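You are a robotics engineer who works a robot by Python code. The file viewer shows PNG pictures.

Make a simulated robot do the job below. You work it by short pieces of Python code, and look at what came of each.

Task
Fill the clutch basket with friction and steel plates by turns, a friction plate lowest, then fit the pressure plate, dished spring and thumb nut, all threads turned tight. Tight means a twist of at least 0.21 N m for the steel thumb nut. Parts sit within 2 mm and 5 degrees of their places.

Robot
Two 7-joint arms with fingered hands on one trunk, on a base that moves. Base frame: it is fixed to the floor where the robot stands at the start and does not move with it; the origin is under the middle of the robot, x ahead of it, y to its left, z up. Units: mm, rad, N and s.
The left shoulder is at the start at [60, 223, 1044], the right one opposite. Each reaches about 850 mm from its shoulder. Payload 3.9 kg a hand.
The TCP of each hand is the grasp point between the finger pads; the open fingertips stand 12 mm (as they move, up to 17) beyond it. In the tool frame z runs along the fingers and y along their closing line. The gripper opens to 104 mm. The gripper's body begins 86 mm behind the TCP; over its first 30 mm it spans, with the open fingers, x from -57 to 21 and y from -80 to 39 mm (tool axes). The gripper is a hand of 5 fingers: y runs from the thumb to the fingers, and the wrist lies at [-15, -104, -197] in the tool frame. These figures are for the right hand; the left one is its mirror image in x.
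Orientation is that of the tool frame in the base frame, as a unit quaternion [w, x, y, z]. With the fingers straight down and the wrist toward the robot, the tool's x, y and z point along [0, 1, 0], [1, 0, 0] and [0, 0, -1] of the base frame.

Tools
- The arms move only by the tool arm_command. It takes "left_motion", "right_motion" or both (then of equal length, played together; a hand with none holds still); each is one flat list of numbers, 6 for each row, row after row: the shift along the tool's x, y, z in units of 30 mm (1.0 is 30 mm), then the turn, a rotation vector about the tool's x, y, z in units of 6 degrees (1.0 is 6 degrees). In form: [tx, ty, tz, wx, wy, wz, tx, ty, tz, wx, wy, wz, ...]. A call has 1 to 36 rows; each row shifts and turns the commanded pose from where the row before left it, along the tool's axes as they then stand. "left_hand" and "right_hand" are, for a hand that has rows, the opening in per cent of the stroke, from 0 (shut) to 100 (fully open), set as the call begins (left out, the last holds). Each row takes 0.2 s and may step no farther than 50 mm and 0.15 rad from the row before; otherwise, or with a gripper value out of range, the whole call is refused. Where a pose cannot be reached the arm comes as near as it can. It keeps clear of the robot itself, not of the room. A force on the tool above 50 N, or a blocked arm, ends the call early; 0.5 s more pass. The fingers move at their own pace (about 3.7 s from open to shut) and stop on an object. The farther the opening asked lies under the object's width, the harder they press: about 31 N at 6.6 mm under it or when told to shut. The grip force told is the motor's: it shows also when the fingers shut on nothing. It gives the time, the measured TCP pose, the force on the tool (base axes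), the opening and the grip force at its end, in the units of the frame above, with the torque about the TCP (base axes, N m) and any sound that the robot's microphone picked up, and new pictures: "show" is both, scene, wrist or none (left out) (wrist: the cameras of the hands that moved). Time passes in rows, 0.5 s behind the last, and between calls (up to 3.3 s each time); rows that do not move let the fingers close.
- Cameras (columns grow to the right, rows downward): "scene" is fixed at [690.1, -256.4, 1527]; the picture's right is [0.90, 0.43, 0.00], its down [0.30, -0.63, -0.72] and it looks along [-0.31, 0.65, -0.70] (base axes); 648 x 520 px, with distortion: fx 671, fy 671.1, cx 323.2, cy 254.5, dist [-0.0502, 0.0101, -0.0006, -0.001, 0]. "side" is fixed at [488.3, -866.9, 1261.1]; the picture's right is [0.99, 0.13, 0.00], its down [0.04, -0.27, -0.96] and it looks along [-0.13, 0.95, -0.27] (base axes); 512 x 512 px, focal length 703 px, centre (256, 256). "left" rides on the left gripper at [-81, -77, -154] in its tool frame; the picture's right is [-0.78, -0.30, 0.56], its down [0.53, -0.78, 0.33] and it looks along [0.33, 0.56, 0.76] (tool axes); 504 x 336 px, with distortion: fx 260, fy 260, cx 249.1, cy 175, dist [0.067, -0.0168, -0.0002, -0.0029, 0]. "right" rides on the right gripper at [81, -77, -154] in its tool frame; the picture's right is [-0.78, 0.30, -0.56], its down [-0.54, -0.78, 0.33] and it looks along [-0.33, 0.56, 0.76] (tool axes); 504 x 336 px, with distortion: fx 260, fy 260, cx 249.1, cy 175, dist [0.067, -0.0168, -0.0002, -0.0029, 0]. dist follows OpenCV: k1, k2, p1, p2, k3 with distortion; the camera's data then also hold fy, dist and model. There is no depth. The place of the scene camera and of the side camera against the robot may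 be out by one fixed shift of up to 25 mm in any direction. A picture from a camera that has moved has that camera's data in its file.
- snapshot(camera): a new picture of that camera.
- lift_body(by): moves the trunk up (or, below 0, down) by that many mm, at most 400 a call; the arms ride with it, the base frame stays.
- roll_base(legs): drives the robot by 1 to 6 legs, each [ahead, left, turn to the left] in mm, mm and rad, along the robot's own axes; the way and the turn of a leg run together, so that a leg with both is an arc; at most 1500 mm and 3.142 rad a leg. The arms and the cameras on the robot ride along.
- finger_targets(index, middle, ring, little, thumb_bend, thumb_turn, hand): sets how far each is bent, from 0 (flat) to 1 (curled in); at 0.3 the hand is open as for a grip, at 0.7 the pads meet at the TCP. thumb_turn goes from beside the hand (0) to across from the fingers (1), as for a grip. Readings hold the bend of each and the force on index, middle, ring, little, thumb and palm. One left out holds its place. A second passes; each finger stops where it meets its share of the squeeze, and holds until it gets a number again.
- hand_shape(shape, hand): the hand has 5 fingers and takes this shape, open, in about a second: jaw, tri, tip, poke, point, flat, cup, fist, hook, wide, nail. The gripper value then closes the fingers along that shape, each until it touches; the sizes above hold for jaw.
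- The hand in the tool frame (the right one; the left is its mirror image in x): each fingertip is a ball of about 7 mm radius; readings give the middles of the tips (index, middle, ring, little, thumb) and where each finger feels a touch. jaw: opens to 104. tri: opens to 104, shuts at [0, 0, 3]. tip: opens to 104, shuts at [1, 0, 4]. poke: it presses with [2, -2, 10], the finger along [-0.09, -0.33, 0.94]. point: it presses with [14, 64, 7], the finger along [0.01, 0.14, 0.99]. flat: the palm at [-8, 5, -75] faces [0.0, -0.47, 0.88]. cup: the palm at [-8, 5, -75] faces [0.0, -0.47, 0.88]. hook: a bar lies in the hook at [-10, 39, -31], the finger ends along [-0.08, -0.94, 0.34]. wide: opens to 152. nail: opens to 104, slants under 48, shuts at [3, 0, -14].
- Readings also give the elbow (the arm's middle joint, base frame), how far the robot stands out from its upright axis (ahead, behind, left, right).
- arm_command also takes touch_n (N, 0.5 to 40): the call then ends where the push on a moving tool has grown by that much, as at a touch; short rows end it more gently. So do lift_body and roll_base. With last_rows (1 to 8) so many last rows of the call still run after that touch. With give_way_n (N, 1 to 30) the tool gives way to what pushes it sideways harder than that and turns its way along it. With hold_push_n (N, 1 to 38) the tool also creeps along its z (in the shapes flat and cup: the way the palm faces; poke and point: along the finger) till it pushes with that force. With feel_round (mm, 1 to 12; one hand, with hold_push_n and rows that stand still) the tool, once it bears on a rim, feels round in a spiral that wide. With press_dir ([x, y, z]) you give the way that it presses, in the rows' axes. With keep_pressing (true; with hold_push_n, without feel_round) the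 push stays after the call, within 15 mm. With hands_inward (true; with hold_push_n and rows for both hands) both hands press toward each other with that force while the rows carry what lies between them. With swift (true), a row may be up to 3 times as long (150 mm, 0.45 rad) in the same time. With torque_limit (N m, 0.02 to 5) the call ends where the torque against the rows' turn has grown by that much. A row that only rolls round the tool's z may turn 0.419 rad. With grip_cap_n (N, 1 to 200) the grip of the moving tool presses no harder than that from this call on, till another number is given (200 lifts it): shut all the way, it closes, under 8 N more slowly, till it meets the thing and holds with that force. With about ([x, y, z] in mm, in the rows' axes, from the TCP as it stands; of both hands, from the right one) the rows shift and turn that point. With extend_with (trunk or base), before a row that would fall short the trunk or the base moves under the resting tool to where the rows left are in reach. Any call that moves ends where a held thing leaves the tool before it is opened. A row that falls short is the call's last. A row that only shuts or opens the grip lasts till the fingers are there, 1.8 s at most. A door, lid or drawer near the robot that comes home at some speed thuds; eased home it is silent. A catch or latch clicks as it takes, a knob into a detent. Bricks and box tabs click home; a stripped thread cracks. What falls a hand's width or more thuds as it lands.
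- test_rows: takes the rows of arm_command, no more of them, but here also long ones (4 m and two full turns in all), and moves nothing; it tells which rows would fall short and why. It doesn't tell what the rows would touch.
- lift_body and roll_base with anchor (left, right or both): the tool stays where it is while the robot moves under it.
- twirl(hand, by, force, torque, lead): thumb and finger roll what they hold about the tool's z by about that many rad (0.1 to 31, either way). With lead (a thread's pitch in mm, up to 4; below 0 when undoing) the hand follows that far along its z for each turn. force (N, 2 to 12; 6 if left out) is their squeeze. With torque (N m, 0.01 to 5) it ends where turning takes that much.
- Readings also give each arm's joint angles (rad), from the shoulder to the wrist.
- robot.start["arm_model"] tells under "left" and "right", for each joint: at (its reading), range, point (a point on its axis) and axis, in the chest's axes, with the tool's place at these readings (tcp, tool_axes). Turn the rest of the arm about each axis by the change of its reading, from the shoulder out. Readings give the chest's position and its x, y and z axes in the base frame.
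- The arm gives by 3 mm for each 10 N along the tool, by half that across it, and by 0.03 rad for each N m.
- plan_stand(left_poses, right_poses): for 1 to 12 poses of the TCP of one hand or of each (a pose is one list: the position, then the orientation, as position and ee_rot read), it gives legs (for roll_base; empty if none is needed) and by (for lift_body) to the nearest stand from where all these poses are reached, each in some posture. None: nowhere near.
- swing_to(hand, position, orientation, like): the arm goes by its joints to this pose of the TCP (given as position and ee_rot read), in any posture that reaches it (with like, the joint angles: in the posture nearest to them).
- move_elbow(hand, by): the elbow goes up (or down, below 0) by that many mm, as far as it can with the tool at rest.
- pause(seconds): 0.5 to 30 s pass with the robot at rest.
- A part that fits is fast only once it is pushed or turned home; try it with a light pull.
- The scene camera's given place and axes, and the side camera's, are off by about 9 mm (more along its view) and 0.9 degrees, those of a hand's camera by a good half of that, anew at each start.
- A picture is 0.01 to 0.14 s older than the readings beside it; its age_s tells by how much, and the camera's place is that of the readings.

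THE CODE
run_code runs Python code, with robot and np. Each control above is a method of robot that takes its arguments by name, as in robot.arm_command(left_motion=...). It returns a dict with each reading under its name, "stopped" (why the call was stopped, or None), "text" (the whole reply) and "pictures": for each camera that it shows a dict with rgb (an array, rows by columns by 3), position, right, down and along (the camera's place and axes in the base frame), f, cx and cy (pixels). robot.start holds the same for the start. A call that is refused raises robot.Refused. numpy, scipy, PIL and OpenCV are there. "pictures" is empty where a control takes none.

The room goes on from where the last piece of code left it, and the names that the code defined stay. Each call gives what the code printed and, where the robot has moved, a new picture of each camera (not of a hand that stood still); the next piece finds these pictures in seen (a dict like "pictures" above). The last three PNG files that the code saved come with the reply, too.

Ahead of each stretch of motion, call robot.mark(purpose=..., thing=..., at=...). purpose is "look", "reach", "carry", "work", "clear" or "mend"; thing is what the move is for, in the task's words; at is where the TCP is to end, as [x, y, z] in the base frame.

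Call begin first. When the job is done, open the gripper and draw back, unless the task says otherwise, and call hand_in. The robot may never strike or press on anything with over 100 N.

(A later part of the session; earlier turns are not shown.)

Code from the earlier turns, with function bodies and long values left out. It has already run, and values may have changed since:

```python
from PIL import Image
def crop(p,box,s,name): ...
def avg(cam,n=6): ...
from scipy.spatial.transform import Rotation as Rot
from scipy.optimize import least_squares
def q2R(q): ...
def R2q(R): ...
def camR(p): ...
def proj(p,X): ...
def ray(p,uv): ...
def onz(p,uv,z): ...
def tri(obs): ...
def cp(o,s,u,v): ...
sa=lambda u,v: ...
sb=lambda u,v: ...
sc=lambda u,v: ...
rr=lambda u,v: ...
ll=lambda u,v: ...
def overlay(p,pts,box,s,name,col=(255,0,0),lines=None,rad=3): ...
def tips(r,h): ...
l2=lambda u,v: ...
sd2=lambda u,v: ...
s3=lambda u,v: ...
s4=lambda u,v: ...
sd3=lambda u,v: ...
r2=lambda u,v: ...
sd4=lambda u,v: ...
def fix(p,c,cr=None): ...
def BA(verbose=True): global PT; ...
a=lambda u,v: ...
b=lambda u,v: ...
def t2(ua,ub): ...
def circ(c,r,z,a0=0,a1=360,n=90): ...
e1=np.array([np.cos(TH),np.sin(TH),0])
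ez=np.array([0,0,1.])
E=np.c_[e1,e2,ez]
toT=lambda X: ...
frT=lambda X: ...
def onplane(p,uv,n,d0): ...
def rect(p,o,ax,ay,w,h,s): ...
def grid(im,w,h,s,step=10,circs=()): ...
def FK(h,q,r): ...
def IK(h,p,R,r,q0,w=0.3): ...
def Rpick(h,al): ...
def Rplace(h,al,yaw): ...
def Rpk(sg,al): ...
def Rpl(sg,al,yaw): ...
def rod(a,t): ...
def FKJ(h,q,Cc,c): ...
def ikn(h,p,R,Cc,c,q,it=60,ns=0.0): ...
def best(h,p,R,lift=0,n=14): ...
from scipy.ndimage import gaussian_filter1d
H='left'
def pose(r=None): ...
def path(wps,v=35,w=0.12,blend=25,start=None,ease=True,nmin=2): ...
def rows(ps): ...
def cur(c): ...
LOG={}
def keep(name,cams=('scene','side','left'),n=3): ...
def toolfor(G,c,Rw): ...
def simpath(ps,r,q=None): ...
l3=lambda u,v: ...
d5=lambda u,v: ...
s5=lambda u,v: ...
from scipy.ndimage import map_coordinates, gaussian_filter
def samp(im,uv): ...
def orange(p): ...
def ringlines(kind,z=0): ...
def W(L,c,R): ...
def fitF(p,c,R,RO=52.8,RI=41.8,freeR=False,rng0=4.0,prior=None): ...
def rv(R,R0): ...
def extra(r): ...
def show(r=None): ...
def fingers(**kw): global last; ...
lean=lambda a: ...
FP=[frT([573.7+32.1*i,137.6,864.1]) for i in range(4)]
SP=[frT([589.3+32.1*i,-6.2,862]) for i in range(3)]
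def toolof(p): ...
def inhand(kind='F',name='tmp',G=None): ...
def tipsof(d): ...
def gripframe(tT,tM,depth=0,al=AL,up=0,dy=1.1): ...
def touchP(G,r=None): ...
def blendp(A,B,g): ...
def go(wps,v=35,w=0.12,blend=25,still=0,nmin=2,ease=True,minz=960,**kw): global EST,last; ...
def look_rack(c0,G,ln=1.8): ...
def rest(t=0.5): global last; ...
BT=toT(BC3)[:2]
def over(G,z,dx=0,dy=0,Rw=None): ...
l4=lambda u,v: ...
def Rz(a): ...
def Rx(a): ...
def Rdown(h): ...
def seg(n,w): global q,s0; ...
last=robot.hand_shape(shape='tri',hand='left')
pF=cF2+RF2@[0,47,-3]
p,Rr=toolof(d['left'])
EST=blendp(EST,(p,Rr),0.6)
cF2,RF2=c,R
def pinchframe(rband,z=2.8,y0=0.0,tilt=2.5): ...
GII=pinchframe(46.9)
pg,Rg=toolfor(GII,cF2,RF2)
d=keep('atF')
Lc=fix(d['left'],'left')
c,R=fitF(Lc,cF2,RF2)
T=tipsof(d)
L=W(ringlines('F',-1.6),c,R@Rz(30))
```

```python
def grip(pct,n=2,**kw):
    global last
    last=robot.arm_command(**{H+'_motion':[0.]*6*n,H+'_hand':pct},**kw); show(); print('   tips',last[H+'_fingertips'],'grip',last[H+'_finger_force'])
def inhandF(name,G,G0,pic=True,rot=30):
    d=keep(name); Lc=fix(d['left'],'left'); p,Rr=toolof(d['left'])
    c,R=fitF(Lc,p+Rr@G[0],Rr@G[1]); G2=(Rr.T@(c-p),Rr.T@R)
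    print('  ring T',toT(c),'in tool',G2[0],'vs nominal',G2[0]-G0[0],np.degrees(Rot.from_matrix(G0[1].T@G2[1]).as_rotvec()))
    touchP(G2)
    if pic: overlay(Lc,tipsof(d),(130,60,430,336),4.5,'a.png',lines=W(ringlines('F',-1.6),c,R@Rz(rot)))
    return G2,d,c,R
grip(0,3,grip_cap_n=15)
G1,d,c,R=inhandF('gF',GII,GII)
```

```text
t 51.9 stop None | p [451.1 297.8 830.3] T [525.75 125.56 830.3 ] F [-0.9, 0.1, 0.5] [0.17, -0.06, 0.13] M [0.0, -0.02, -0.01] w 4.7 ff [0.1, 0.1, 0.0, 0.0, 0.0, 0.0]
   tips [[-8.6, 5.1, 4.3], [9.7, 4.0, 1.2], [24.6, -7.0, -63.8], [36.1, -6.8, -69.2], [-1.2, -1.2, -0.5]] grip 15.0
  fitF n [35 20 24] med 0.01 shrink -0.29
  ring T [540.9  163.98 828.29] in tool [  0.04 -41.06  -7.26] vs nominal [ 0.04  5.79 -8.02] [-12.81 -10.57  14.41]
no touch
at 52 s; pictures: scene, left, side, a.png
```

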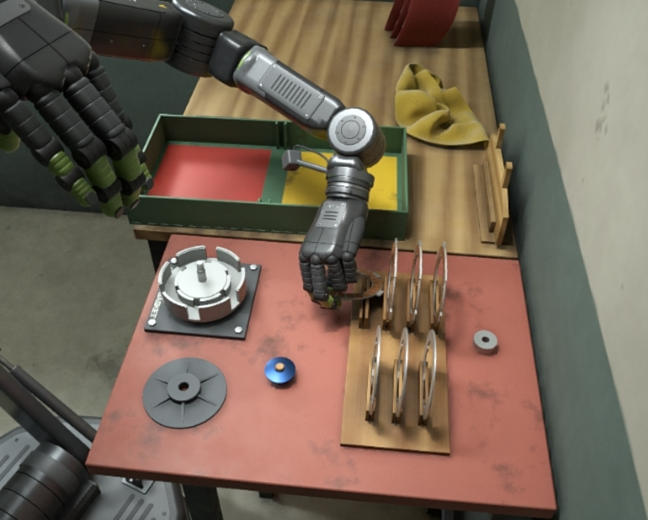

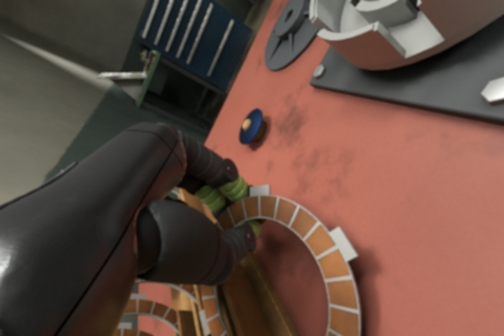

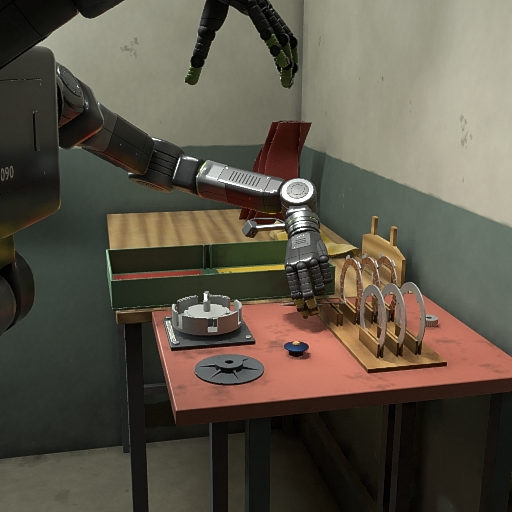

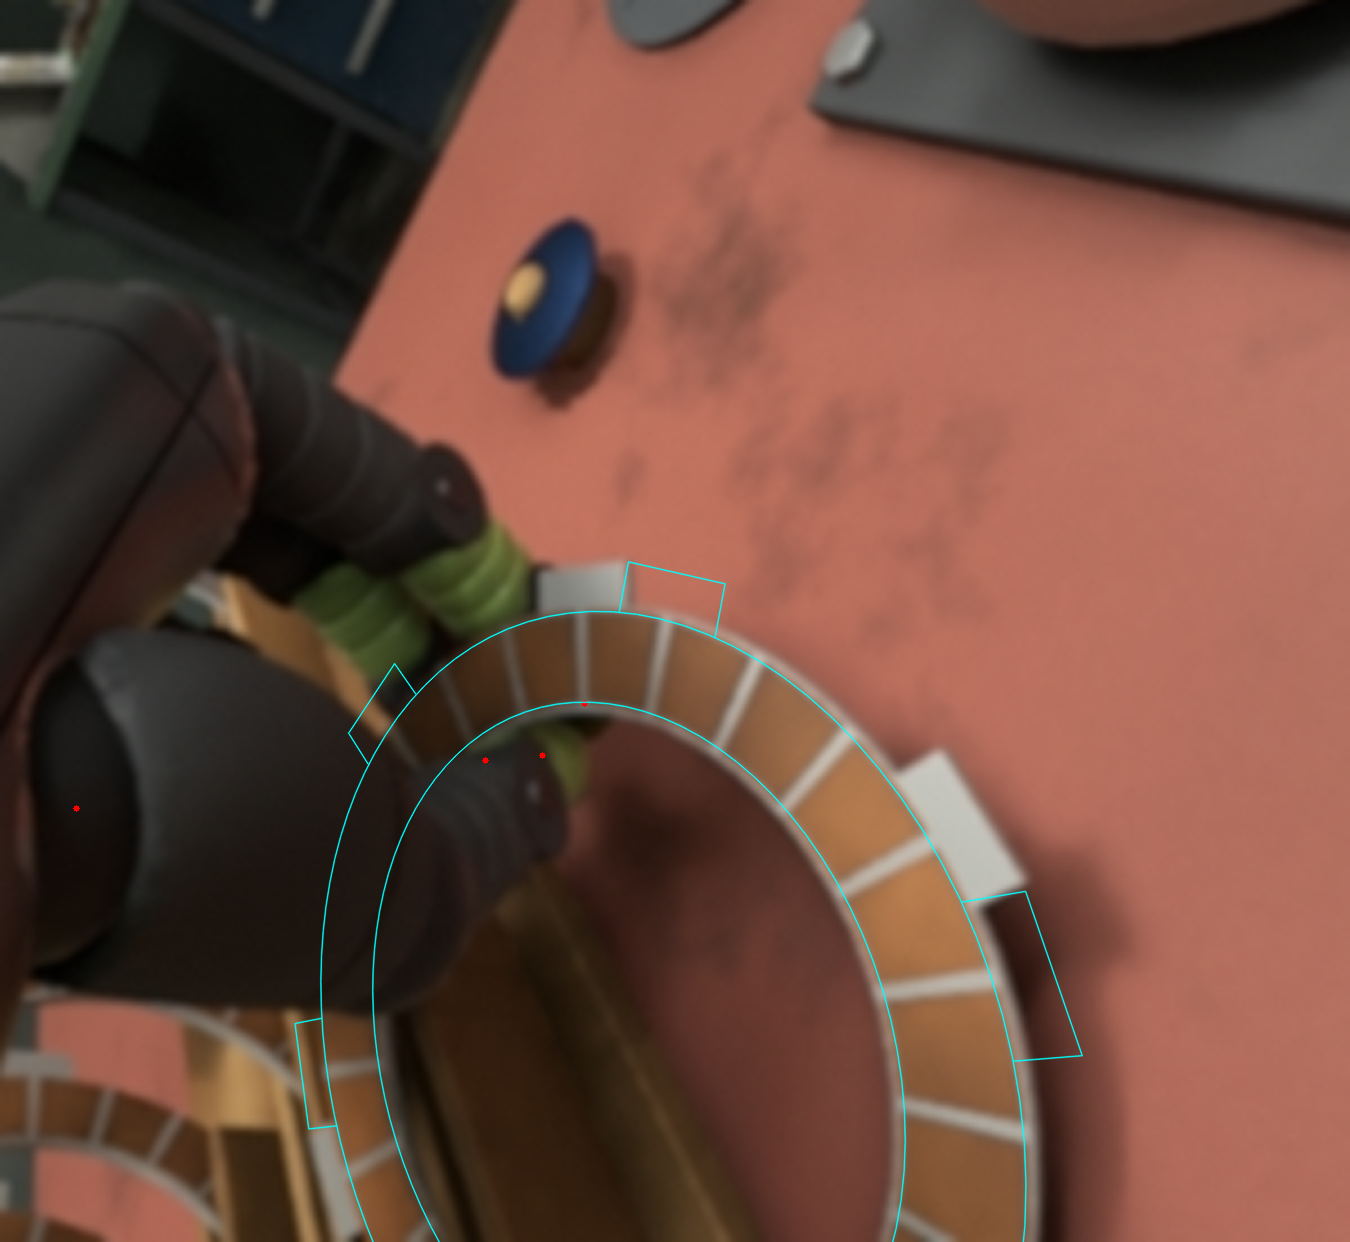

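```python
R=R@Rz(-15); cH,RH=c,R
print(toT(c),(E.T@R).T)
for k in range(6):
    t=np.radians(120+60*k); print(k,toT(c+R@[59*np.cos(t),59*np.sin(t),0]))
print('band at fingers in tool',toolof(d['left'])[1].T@(c+R@[0,47,0]-toolof(d['left'])[0]))
q=np.array(last['left_joint angles']); s0=pose()
seg('erect',[(frT([490,130,850]),EST[1]),(frT([490,185,893]),Rdown(-80))])
def RB(tilt,az=20): return Rdown(az)@Rx(90-tilt)
print(toT(RB(22)[:,1]),toT(RB(22)[:,2]))
pb=frT([BT[0]+47,BT[1],864])
seg('place',[(frT([480,160,960]),Rdown(-20)),(pb+[0,0,80],RB(30)),(pb,RB(22))])
for c_ in [SP[0],FP[1],SP[1],FP[2],SP[2],FP[3]]:
    p=c_+[0,0,51]
    seg('in',[(pb+25*e1,RB(22)),(p+[0,0,45]-30*e1,RB(80)),(p,RB(90))])
    seg('out',[(p+[0,0,45],RB(90)),(pb+[0,0,80],RB(30)),(pb,RB(22))])
overlay(fix(d['side'],'side'),None,(240,215,380,335),9,'b.png',lines=W(ringlines('F',-1.6),c,R@Rz(30)))
```

```text
[540.9  163.98 828.29] [[ 0.91 -0.41  0.1 ]
 [-0.41 -0.83  0.36]
 [-0.06 -0.37 -0.93]]
0 [492.96 133.31 843.84]
1 [487.31 187.87 822.1 ]
2 [535.26 218.53 806.55]
3 [588.85 194.64 812.74]
4 [594.49 140.08 834.48]
5 [546.54 109.42 850.03]
band at fingers in tool [  1.4    5.38 -14.34]
erect 8 [ 0.71  1.26 -0.81  1.71  1.91 -1.21 -1.16] minz 1059.0 margin 0.79 err 0.2 [ 100.55  531.17 1114.72]
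[ 0.37 -0.   -0.93] [-0.93  0.   -0.37]
place 25 [ 0.84  0.9  -0.98  1.59  1.57 -1.86  0.97] minz 1055.0 margin 0.08 err 0.3 [ 182.65  470.02 1054.56]
in 14 [ 1.12  0.65 -1.17  1.71  0.59 -1.53  1.28] minz 1055.0 margin 0.13 err 0.3 [ 262.04  407.36 1077.21]
out 16 [ 0.85  0.9  -1.    1.59  1.58 -1.86  0.97] minz 1057.0 margin 0.09 err 0.3 [ 183.01  470.9  1056.56]
in 14 [ 0.96  1.02 -1.    1.83  0.7  -1.35  1.1 ] minz 1057.0 margin 0.14 err 0.3 [ 173.2   493.91 1092.84]
out 16 [ 0.86  0.91 -1.01  1.59  1.58 -1.85  0.97] minz 1058.0 margin 0.1 err 0.3 [ 183.26  471.61 1058.13]
in 14 [ 1.16  0.62 -1.18  1.59  0.61 -1.46  1.22] minz 1058.0 margin 0.14 err 0.3 [ 270.04  400.63 1084.12]
out 16 [ 0.87  0.91 -1.02  1.6   1.59 -1.84  0.97] minz 1060.0 margin 0.1 err 0.3 [ 183.6   472.42 1060.04]
in 14 [ 1.02  0.97 -1.03  1.7   0.72 -1.3   1.03] minz 1060.0 margin 0.15 err 0.3 [ 188.79  484.89 1094.6 ]
out 16 [ 0.88  0.91 -1.04  1.6   1.6  -1.83  0.98] minz 1062.0 margin 0.11 err 0.3 [ 183.87  473.1  1061.63]
in 14 [ 1.2   0.59 -1.2   1.45  0.64 -1.38  1.15] minz 1062.0 margin 0.15 err 0.3 [ 279.32  391.21 1091.41]
out 16 [ 0.89  0.92 -1.05  1.6   1.6  -1.83  0.98] minz 1063.0 margin 0.11 err 0.3 [ 184.21  473.85 1063.48]
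in 14 [ 1.07  0.92 -1.06  1.56  0.74 -1.25  0.96] minz 1064.0 margin 0.16 err 0.3 [ 205.61  474.02 1097.29]
out 16 [ 0.89  0.92 -1.06  1.6   1.61 -1.82  0.98] minz 1065.0 margin 0.12 err 0.3 [ 184.49  474.5  1065.09]
at 52 s; pictures: b.png
```

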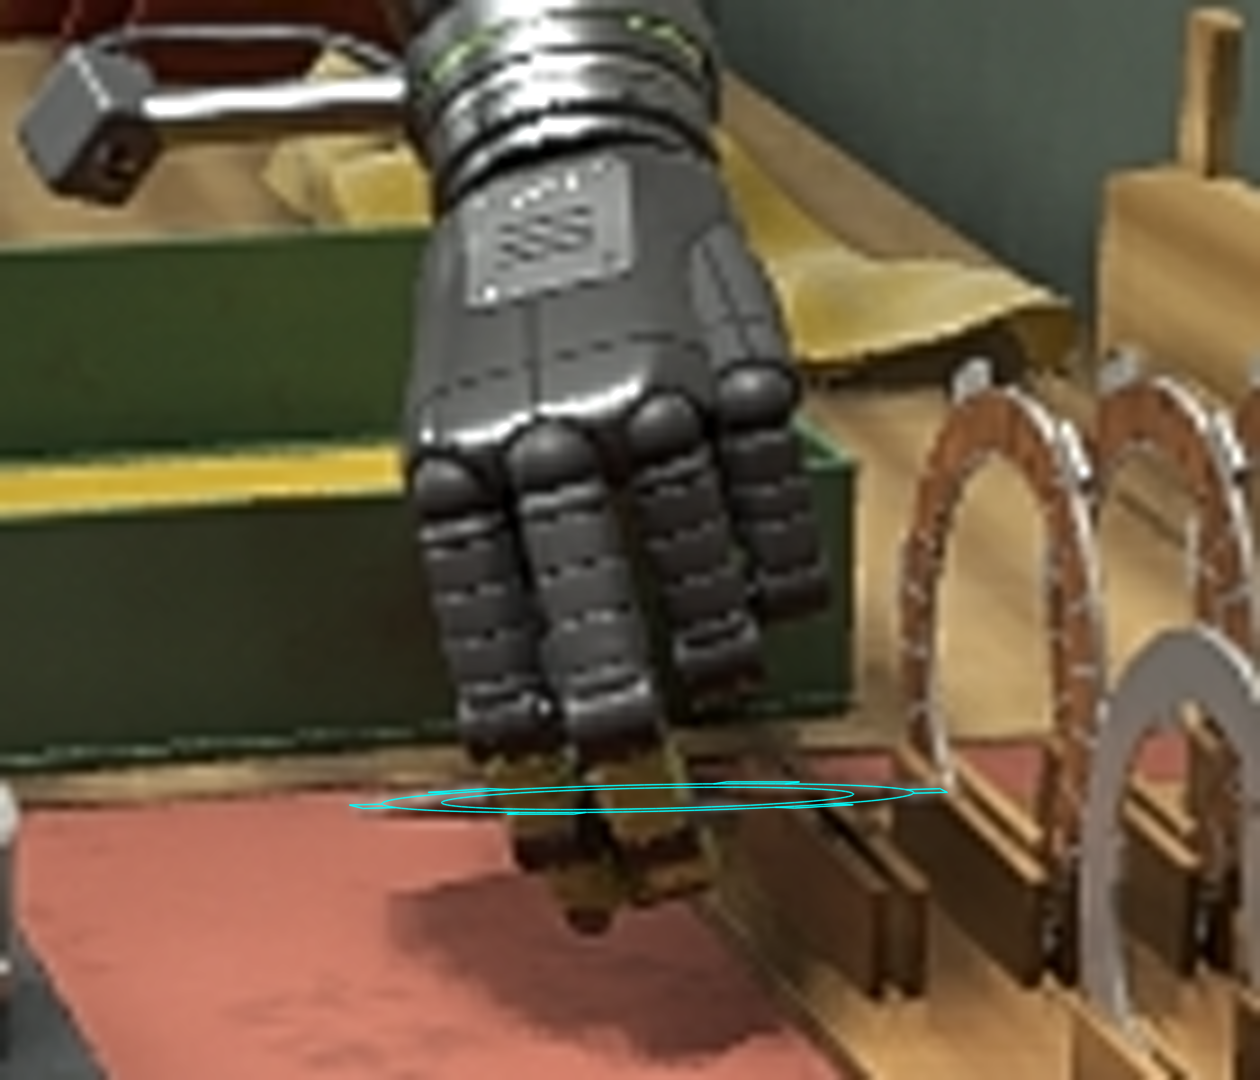

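```python
pS=frT([480,185,892])
robot.mark(purpose='mend',thing='fallen friction plate',at=[float(x) for x in pS])
R0_=EST[1]; R1_=Rdown(-85)
go([(frT([522,152,876]),blendp((pS,R0_),(pS,R1_),0.5)[1]),(frT([492,168,885]),blendp((pS,R0_),(pS,R1_),0.85)[1]),(pS,R1_)],v=8,w=0.05,blend=15,still=2)
print(last['left_fingertips'])
d=keep('hang')
crop(d['side'],(215,215,355,345),8,'b.png'); crop(d['scene'],(240,170,400,320),7,'c.png'); crop(d['left'],(170,120,400,336),5,'a.png')
```

```text
t 56.1 stop None | p [387.8 338.  891.4] T [480.02 184.98 891.4 ] F [1.2, -0.1, -1.0] [-0.3, -0.25, -0.1] M [-0.01, 0.01, 0.04] w 0.0 ff [0.1, 0.1, 0.0, 0.0, 0.0, 0.0]
   rows 18 errT [ 0.02 -0.02 -0.6 ] [-0.11  0.03 -0.3 ] q [ 0.72  1.25 -0.81  1.72  1.92 -1.26 -1.23] elbow [101.9, 529.2, 1112.5] pred [ 101.  531. 1116.]
[[-8.4, 3.1, 4.3], [7.7, 1.8, 3.8], [24.3, -4.0, -65.7], [37.3, -4.6, -70.0], [0.6, -3.3, 2.5]]
at 56 s; pictures: scene, left, side, b.png, c.png, a.png
```

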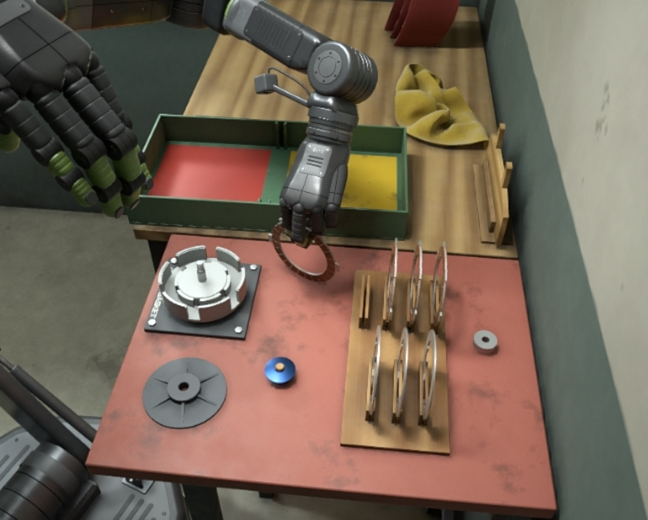

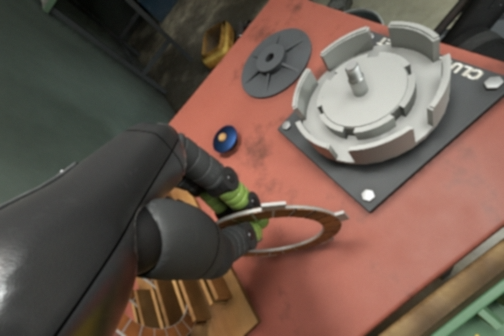

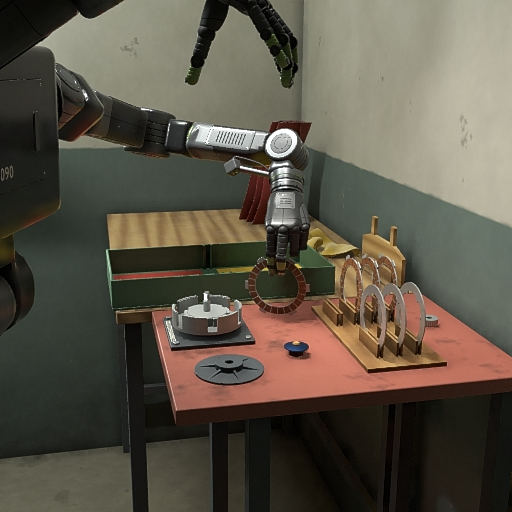

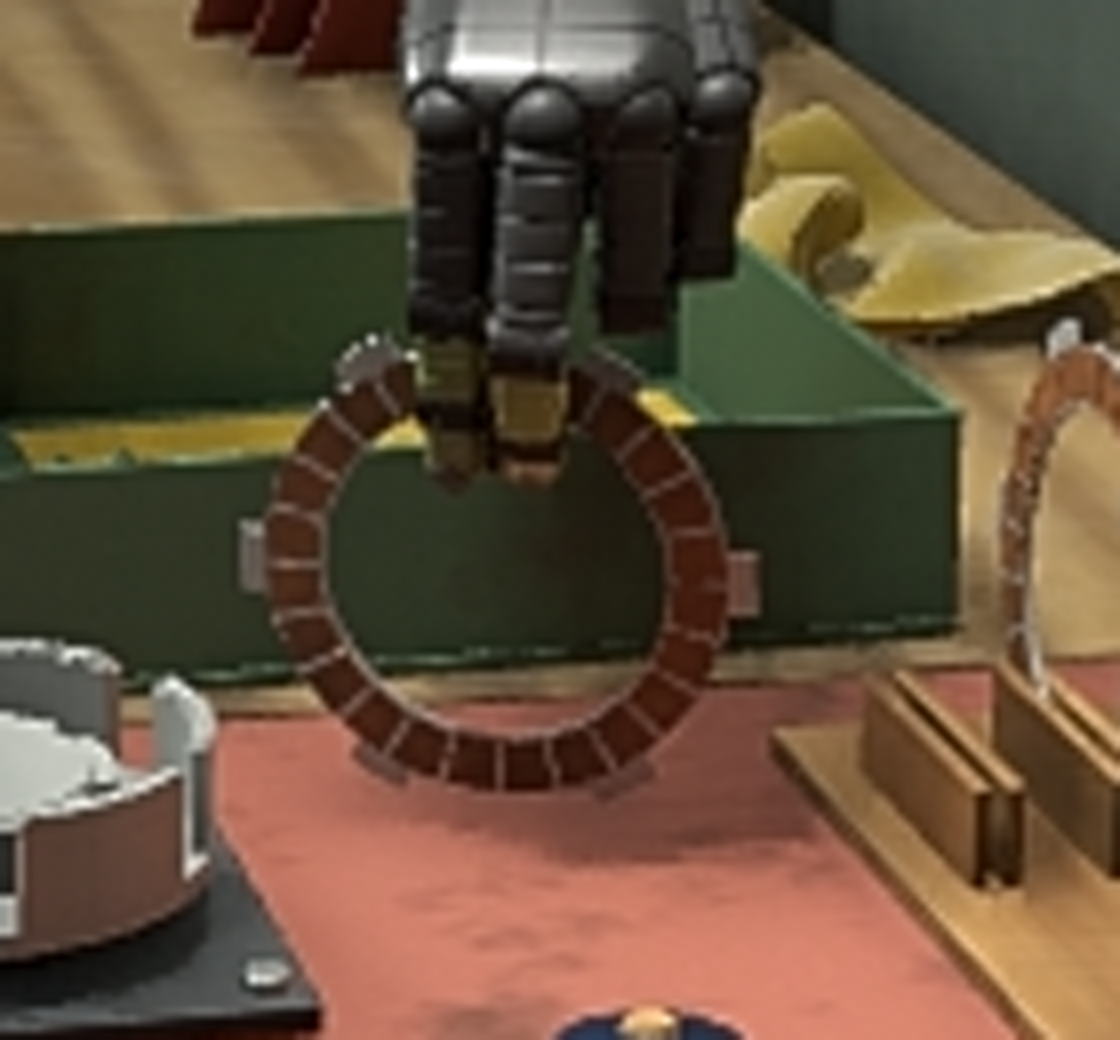

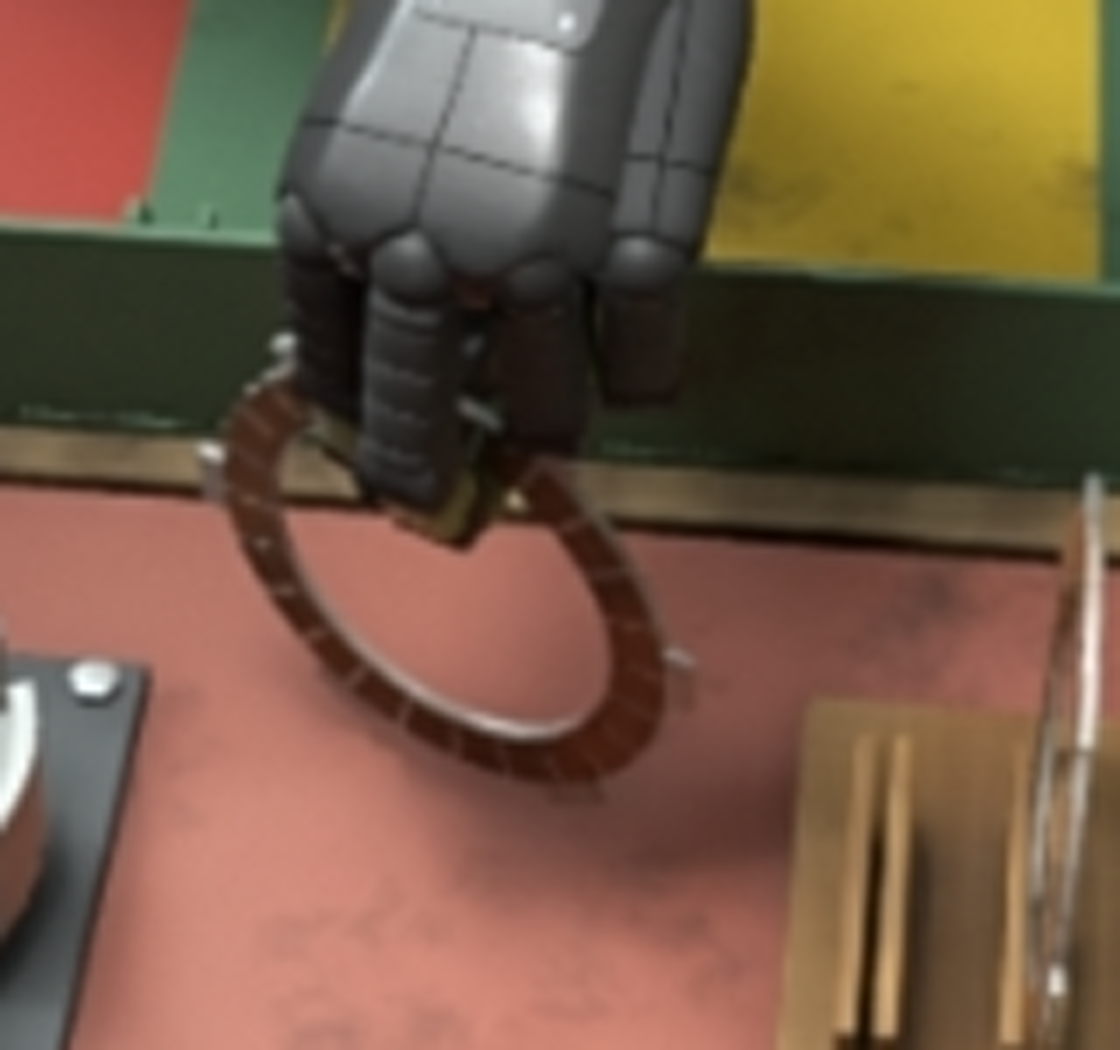

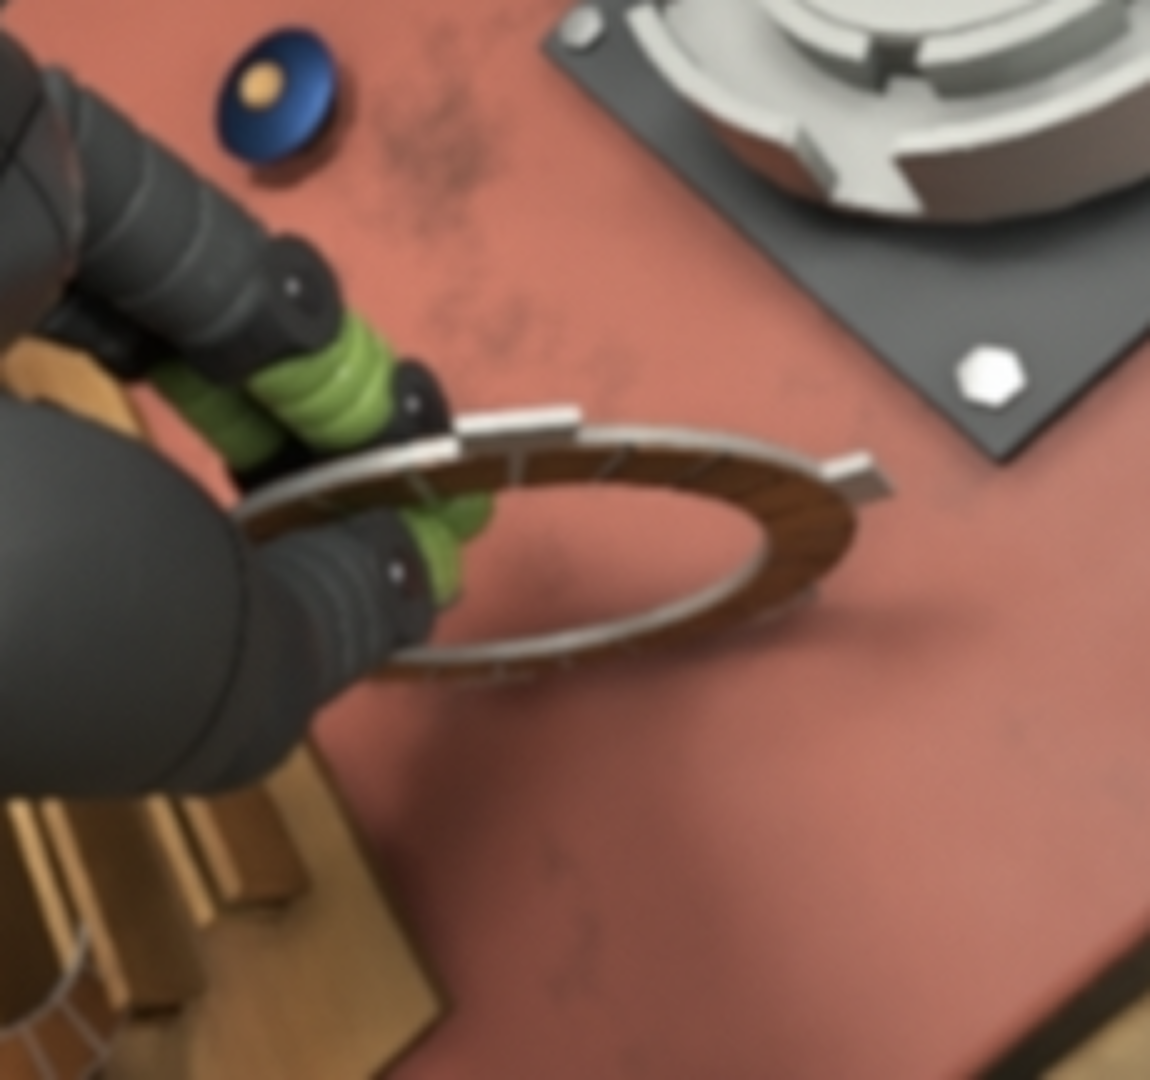

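```python
def edges_ring(kind):
    # points, tangents, outward wall normals in the plate plane
    P=[];Tn=[];N=[]
    ro,ri,a1,w=(FRO,FRI,FTAB,7.5) if kind=='F' else (SRO,SRI,STOOTH,STW)
    for a in np.arange(0,360,3.):
        t=np.radians(a); u=np.array([np.cos(t),np.sin(t),0]); v=np.array([-u[1],u[0],0]); da=abs((a-90+30)%60-30)
        if kind=='S' or da>11: P.append(ro*u);Tn.append(v);N.append(u)
        if kind=='F' or da>11: P.append(ri*u);Tn.append(v);N.append(-u)
    sg=1 if kind=='F' else -1; a0=ro if kind=='F' else ri
    for k in range(6):
        t=np.radians(90+60*k); u=np.array([np.cos(t),np.sin(t),0]); v=np.array([-u[1],u[0],0])
        for s in np.linspace(-0.65,0.65,4): P.append(a1*u+s*w*v);Tn.append(v);N.append(sg*u)
        for s in (-1,1):
            for f in (0.35,0.45,0.55,0.65): P.append((a0+(a1-a0)*f)*u+s*w*v);Tn.append(u);N.append(s*v)
    return np.array(P),np.array(Tn),np.array(N)
FRO,FRI,FTAB=53.3,41.1,59.5; SRO,SRI,STOOTH,STW=53.3,39.0,35.3,4.5; HT={'F':1.5,'S':1.0}
def findedges(p,X,Tw,rg,thr=6):
    uv=proj(p,X); t=proj(p,X+0.5*Tw)-uv; t/=np.linalg.norm(t,axis=1)[:,None]+1e-9; n=np.c_[-t[:,1],t[:,0]]
    s=np.arange(-rg-1,rg+1.01,0.125); G=uv[:,None]+s[None,:,None]*n[:,None]
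    if '_f' not in p: p['_f']=[gaussian_filter(np.sqrt(p['rgb'][...,k]/255.)*255,0.5) for k in range(3)]
    V=np.stack([samp(p['_f'][k],G) for k in range(3)],-1); g=np.linalg.norm(V[:,8:]-V[:,:-8],axis=2); ss=s[4:-4]
    g=np.nan_to_num(g); g=gaussian_filter1d(g,2,axis=1)
    pk=np.zeros_like(g,bool); pk[:,1:-1]=(g[:,1:-1]>=g[:,:-2])&(g[:,1:-1]>g[:,2:])
    sc_=np.where(pk&(g>thr),np.minimum(g,30)*np.exp(-0.5*(ss/rg*1.3)**2),0); i=sc_.argmax(1); ok=sc_.max(1)>0
    return ok,uv+ss[i][:,None]*n,n
def fitring(cams,kind,c,R,rgs=(3,2,1.5,1.2),mask=None,wts=None,pri=(0.03,0.03),verbose=True):
    P,Tn,N=edges_ring(kind); ht=HT[kind]; c=np.array(c,float); c00,R00=c.copy(),R.copy()
    for rg in rgs:
        M=[]
        for j,p in enumerate(cams):
            o=R.T@(p['position']-c); zs=np.sign(o[2]); Pn=P+[0,0,zs*ht]; Pf=P-[0,0,zs*ht]; wall=((o-P)*N).sum(1)>0
            un=proj(p,c+Pn@R.T); t=proj(p,c+(Pn+0.5*Tn)@R.T)-un; t/=np.linalg.norm(t,axis=1)[:,None]+1e-9
            dd=proj(p,c+Pf@R.T)-un; sep=np.abs(dd[:,0]*t[:,1]-dd[:,1]*t[:,0])
            a=~wall|(sep>2.8); b_=wall&((sep>2.8)|(sep<0.7))
            Q=np.r_[Pn[a],Pf[b_]]; TT=np.r_[Tn[a],Tn[b_]]; X=c+Q@R.T
            ok,uv,n=findedges(p,X,TT@R.T,rg*(1.4 if p['f']<300 else 1))
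            if mask is not None: ok&=mask(p,X)
            M.append((p,Q[ok],uv[ok],n[ok],1 if wts is None else wts[j]))
        def f(x):
            c2=c+x[:3]; R2=Rot.from_rotvec(x[3:]/57.3).as_matrix()@R
            return np.concatenate([w_*((proj(p,c2+Q@R2.T)-uv)*n).sum(1) for p,Q,uv,n,w_ in M if len(Q)]+[pri[0]*(c2-c00),pri[1]*np.degrees(Rot.from_matrix(R2@R00.T).as_rotvec())])
        so=least_squares(f,np.zeros(6),loss='cauchy',f_scale=0.35); c=c+so.x[:3]; R=Rot.from_rotvec(so.x[3:]/57.3).as_matrix()@R
    if verbose:
        k=np.cumsum([0]+[len(m[1]) for m in M]); print('  fitring',[(int(k[i+1]-k[i]),float(np.median(np.abs(so.fun[k[i]:k[i+1]])).round(2))) for i in range(len(M)) if k[i+1]>k[i]])
    return c,R
def cams3(d): return [fix(d[k],k) for k in ('left','scene','side')]
def manual(obs,c,R):
    def f(x):
        c2=c+x[:3]; R2=Rot.from_rotvec(x[3:]/57.3).as_matrix()@R
        return np.concatenate([proj(p,c2+R2@np.array(X,float))[0]-uv for p,X,uv in obs])
    so=least_squares(f,np.zeros(6)); print('  manual res',so.fun); return c+so.x[:3],Rot.from_rotvec(so.x[3:]/57.3).as_matrix()@R
Lc,Sc,Dc=cams3(d)
dh=lambda u,v:cp((215,215),8,u,v); sh=lambda u,v:cp((240,170),7,u,v); lh=lambda u,v:cp((170,120),5,u,v)
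tb=lambda a,r=59.5:[r*np.cos(np.radians(a)),r*np.sin(np.radians(a)),0]
# plate frame: x up, y to the picture's right in the side view
R0_=np.c_[ez,[1,0,0],[0,1,0]].astype(float)
c,R=manual([(Dc,tb(90),dh(757,584)),(Dc,tb(-90),dh(241,555)),(Dc,tb(-30),dh(358,353)),(Dc,tb(-150),dh(378,771)),(Dc,tb(150),dh(628,787)),(Sc,tb(90),sh(686,685)),(Sc,tb(-90),sh(207,472)),(Lc,tb(-30),lh(520,418)),(Lc,tb(-90),lh(880,474))],frT([480,185,858]),R0_)
c,R=fitring([Lc,Sc,Dc],'F',c,R); cH,RH=c,R
p,Rr=toolof(d['left']); print(toT(c),R.T,'normal heading',np.degrees(np.arctan2(-R[1,2],-R[0,2])),'top band in tool',Rr.T@(c+47*R[:,0]-p))
def views(d,L,boxes,name='a.png',pts=None,h=800):
    ims=[]
    for k,b_ in boxes.items():
        s=h/(b_[3]-b_[1]); im=overlay(fix(d[k],k),pts,b_,s,None,lines=L); ims.append(im[:h-1])
    Image.fromarray(np.hstack(ims)).save(name)
views(d,W(ringlines('F'),c,R),{'left':(200,150,370,300),'scene':(255,200,355,300),'side':(235,245,320,330)},h=560)
crop(d['left'],(270,10,504,220),6,'b.png')
```

```text
manual res [-0.13 -0.25  0.54 -0.14  0.4  -1.06  0.2   0.12  0.49  0.19  0.75  0.79  0.08 -0.06  0.22 -0.16  0.64 -0.33]
  fitring [(229, 0.21), (142, 0.45), (249, 0.33)]
[481.41 185.34 860.41] [[-0.03 -0.06  1.  ]
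 [ 0.99 -0.13  0.02]
 [ 0.13  0.99  0.06]] normal heading -97.36129145287698 top band in tool [ -0.54   2.43 -14.57]
at 56 s; pictures: a.png, b.png
```

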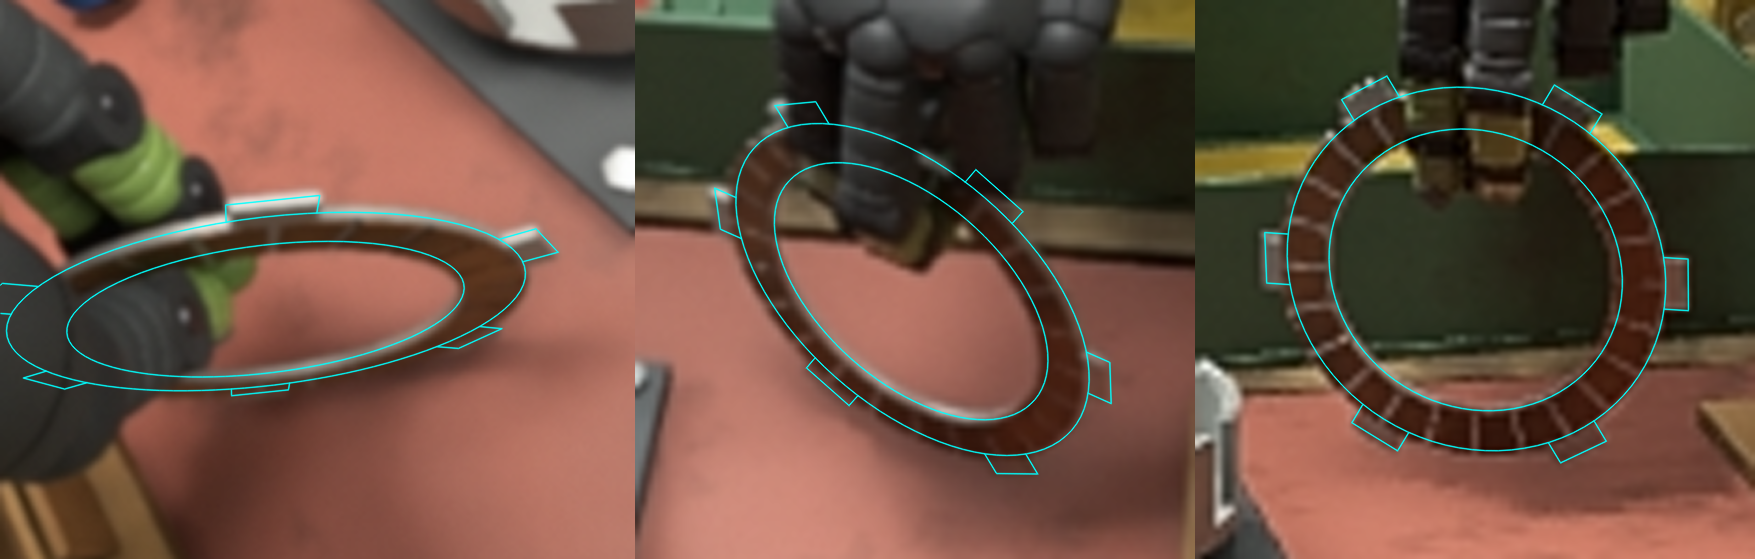

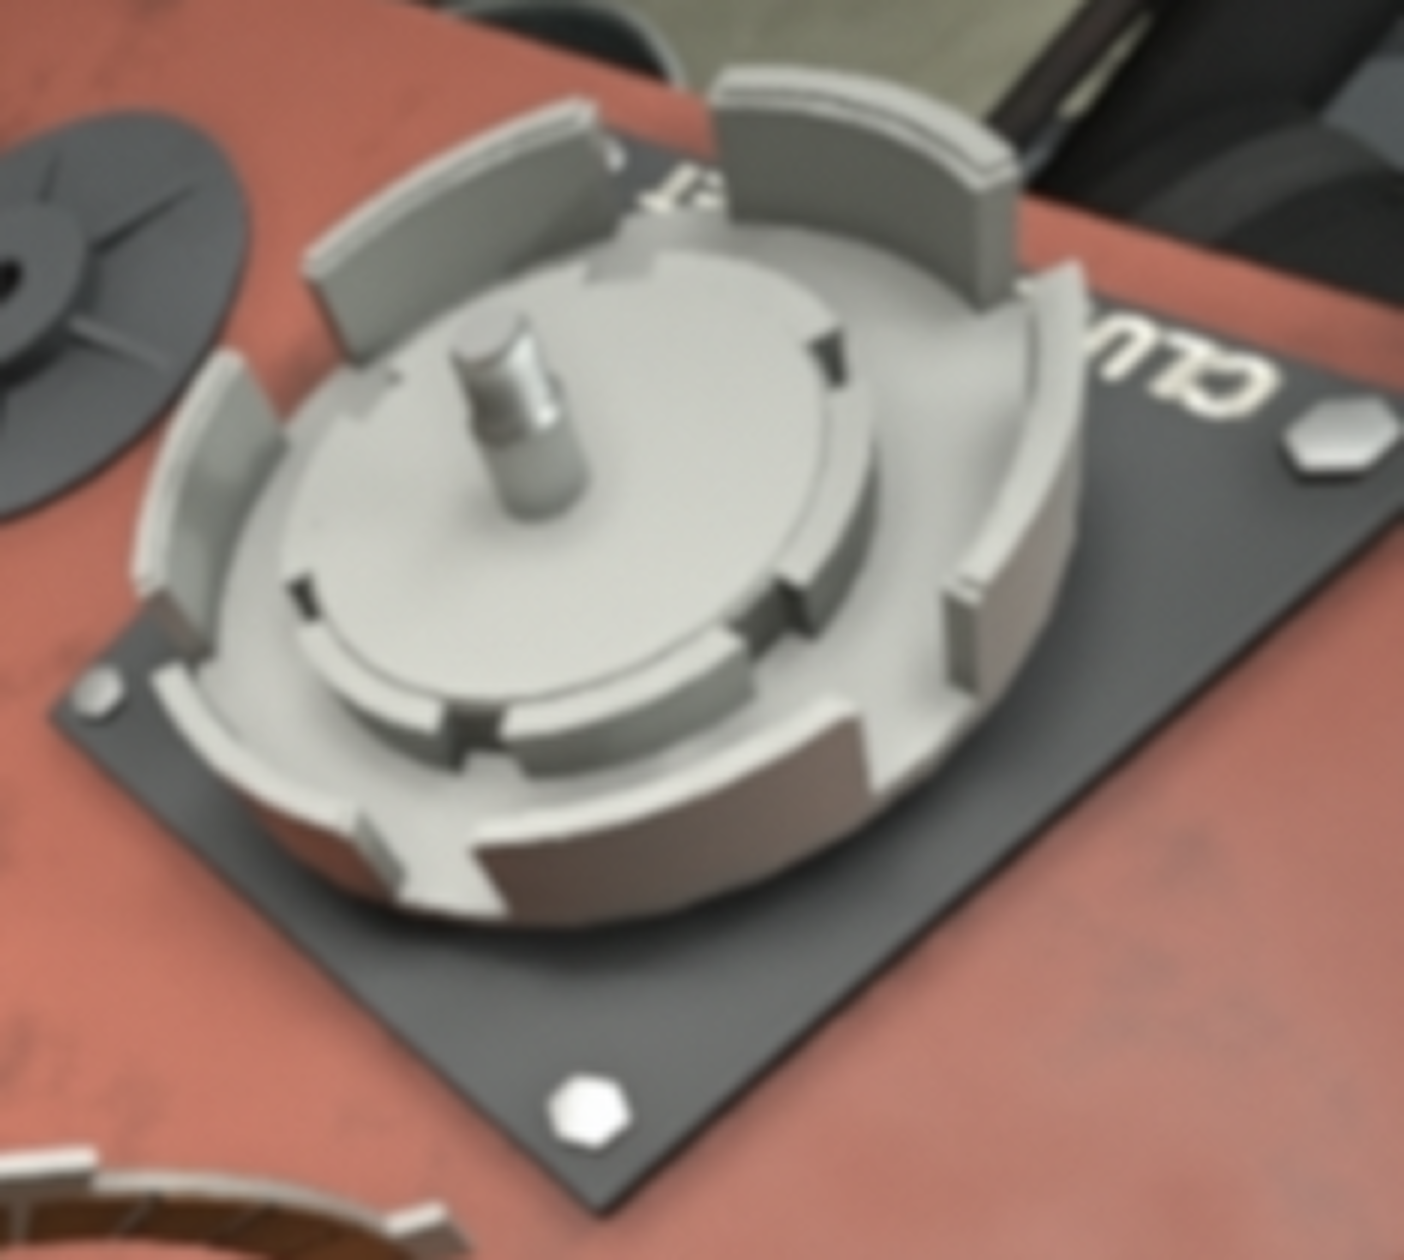

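```python
foot=cH-55.3*RH[:,0]; print(toT(foot))
EST=blendp(EST,toolof(d['left']),0.5)
p,R=EST
Rn=Rdown(-97.4); ptop=np.array([foot[0],foot[1],904.8])
robot.mark(purpose='mend',thing='fallen friction plate',at=[float(x) for x in ptop])
go([(p-7.5*ez,R),(np.array([foot[0],foot[1],p[2]-9]),Rn)],v=3,w=0.06,blend=2)
go([(ptop,Rn)] ,v=6,left_hand=13) if False else None
grip(13,2)
d=keep('stand'); Rs=np.c_[ez,Rn[:,0],-Rn[:,1]]
c,R=fitring(cams3(d),'F',np.array([foot[0],foot[1],853.6]),Rs,rgs=(5,4,3,2,1.5,1.2))
p,Rr=toolof(d['left']); print(toT(c),R.T,'normal heading',np.degrees(np.arctan2(-R[1,2],-R[0,2])),'top band in tool',Rr.T@(c+47*R[:,0]-p))
views(d,W(ringlines('F'),c,R),{'left':(200,150,370,300),'scene':(255,200,355,300),'side':(235,245,320,330)},h=560,pts=tipsof(d)[[0,1,4]])
```

```text
[484.14 187.75 805.23]
t 58.2 stop None | p [390.4 342.3 883.4] T [483.93 188.13 883.4 ] F [-0.6, -0.4, -0.4]  M [-0.01, -0.01, 0.01] w 0.0 ff [0.1, 0.0, 0.0, 0.0, 0.0, 0.0]
   rows 9 errT [-0.21  0.39  0.15] [0.24 0.27 0.06] q [ 0.79  1.17 -0.86  1.61  1.92 -1.42 -1.42] elbow [123.8, 517.1, 1101.5] pred [ 123.  519. 1098.]
t 59.7 stop None | p [390.3 342.1 883.5] T [483.77 187.98 883.5 ] F [0.0, 0.2, 0.4] [0.09, 0.03, -0.08] M [-0.01, 0.01, -0.01] w 13.7 ff [0.0, 0.1, 0.0, 0.0, 0.1, 0.0]
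   tips [[-9.1, 14.3, 3.5], [7.5, 14.2, 3.3], [25.5, -6.5, -55.7], [36.3, -8.1, -61.9], [-0.3, -15.4, 3.2]] grip 0.0
  fitring [(153, 0.79), (118, 0.73), (225, 0.53)]
[482.41 185.82 854.36] [[-0.   -0.04  1.  ]
 [ 0.99 -0.16 -0.  ]
 [ 0.16  0.99  0.04]] normal heading -99.26359012902752 top band in tool [  0.4    3.81 -17.94]
at 60 s; pictures: scene, left, side, a.png
```

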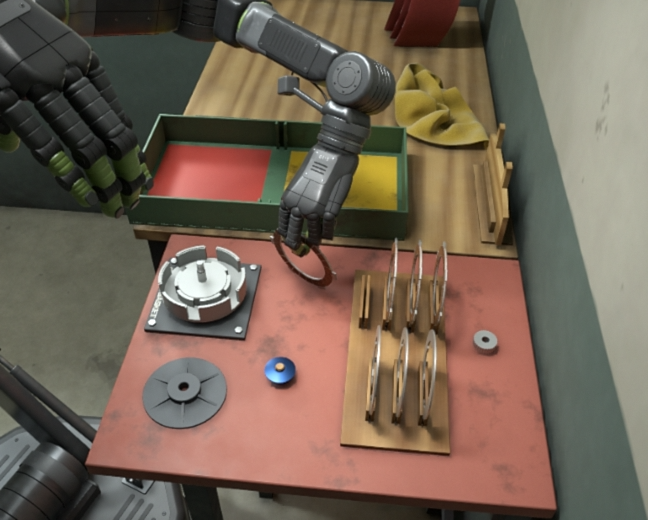

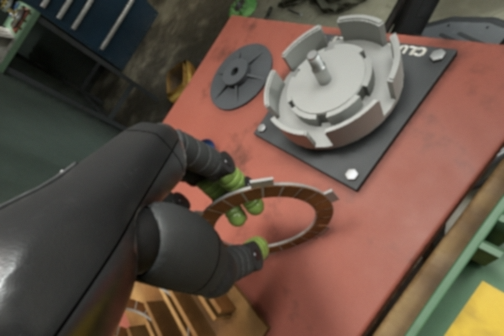

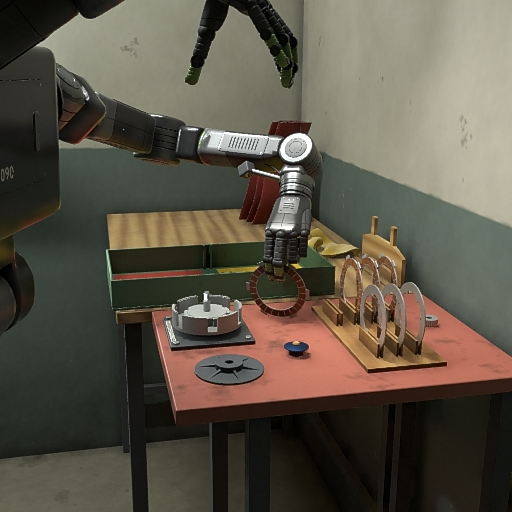

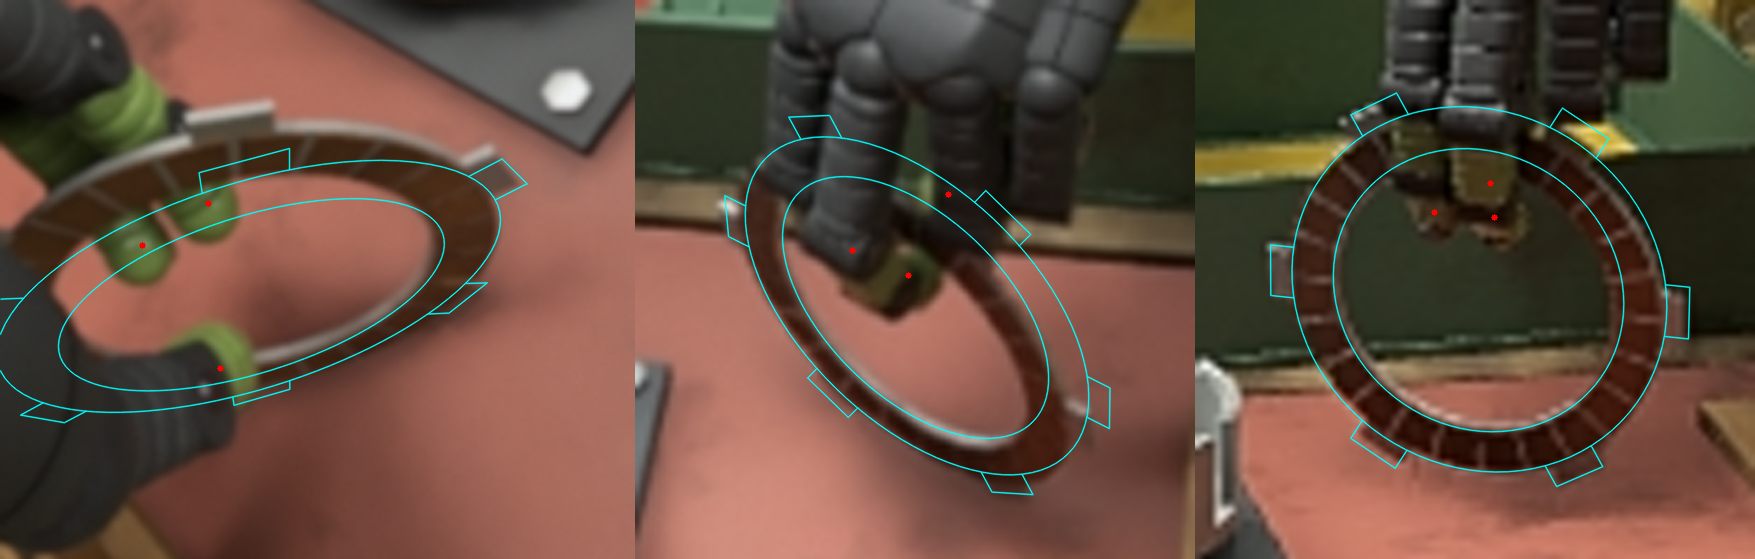

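```python
go([(EST[0]+10*ez+3*Rn[:,1],Rn),(ptop,Rn)],v=5,blend=4)
d=keep('stand')
def multi(cams,kind,inits,**kw):
    res=[]
    for c0,R0 in inits:
        c,R=fitring(cams,kind,c0,R0,verbose=False,**kw)
        res.append((score(cams,kind,c,R),c,R))
    res.sort(key=lambda x:-x[0]); print('  scores',[round(r[0],2) for r in res]); return res[0][1:]
def score(cams,kind,c,R):
    P,Tn,N=edges_ring(kind); s=[]
    for p in cams:
        o=R.T@(p['position']-c); Pn=P+[0,0,np.sign(o[2])*HT[kind]]; X=c+Pn@R.T
        ok,uv,n=findedges(p,X,Tn@R.T,1.5); e=np.abs(((proj(p,X)-uv)*n).sum(1)); s.append(np.mean(ok*np.exp(-(e/0.6)**2)))
    return float(np.sum(s))
f0=np.array([foot[0],foot[1],798.3])
ini=[]
for a_ in (0,2,4,6):
    R=Rs@Rot.from_rotvec([0,np.radians(a_),0]).as_matrix(); ini.append((f0+55.3*R[:,0],R))
c,R=multi(cams3(d),'F',ini); cH,RH=c,R
p,Rr=toolof(d['left']); print(toT(c),R.T,'normal heading',np.degrees(np.arctan2(-R[1,2],-R[0,2])),'top band in tool',Rr.T@(c+47*R[:,0]-p),'foot',Rr.T@(c-55*R[:,0]-p))
views(d,W(ringlines('F'),c,R),{'left':(200,150,370,300),'scene':(255,200,355,300),'side':(235,245,320,330)},h=560,pts=tipsof(d)[[0,1,4]])
```

```text
t 61.4 stop None | p [390.2 342.3 904.5] T [483.74 188.2  904.5 ] F [0.3, -0.2, -0.3]  M [-0.02, -0.04, 0.03] w 13.7 ff [0.1, 0.1, 0.1, 0.1, 0.0, 0.0]
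   rows 7 errT [-0.4   0.45 -0.3 ] [-0.15 -0.06  0.06] q [ 0.81  1.19 -0.84  1.64  1.93 -1.44 -1.4 ] elbow [122.6, 522.3, 1106.4] pred [ 123.  522. 1108.]
  scores [1.58, 1.51, 1.5, 1.22]
[483.79 185.29 855.34] [[-0.01 -0.07  1.  ]
 [ 0.98 -0.22 -0.01]
 [ 0.22  0.97  0.07]] normal heading -102.51423442765241 top band in tool [-0.08  6.27  1.2 ] foot [ -0.82  -0.53 102.97]
at 61 s; pictures: scene, left, side, a.png
```

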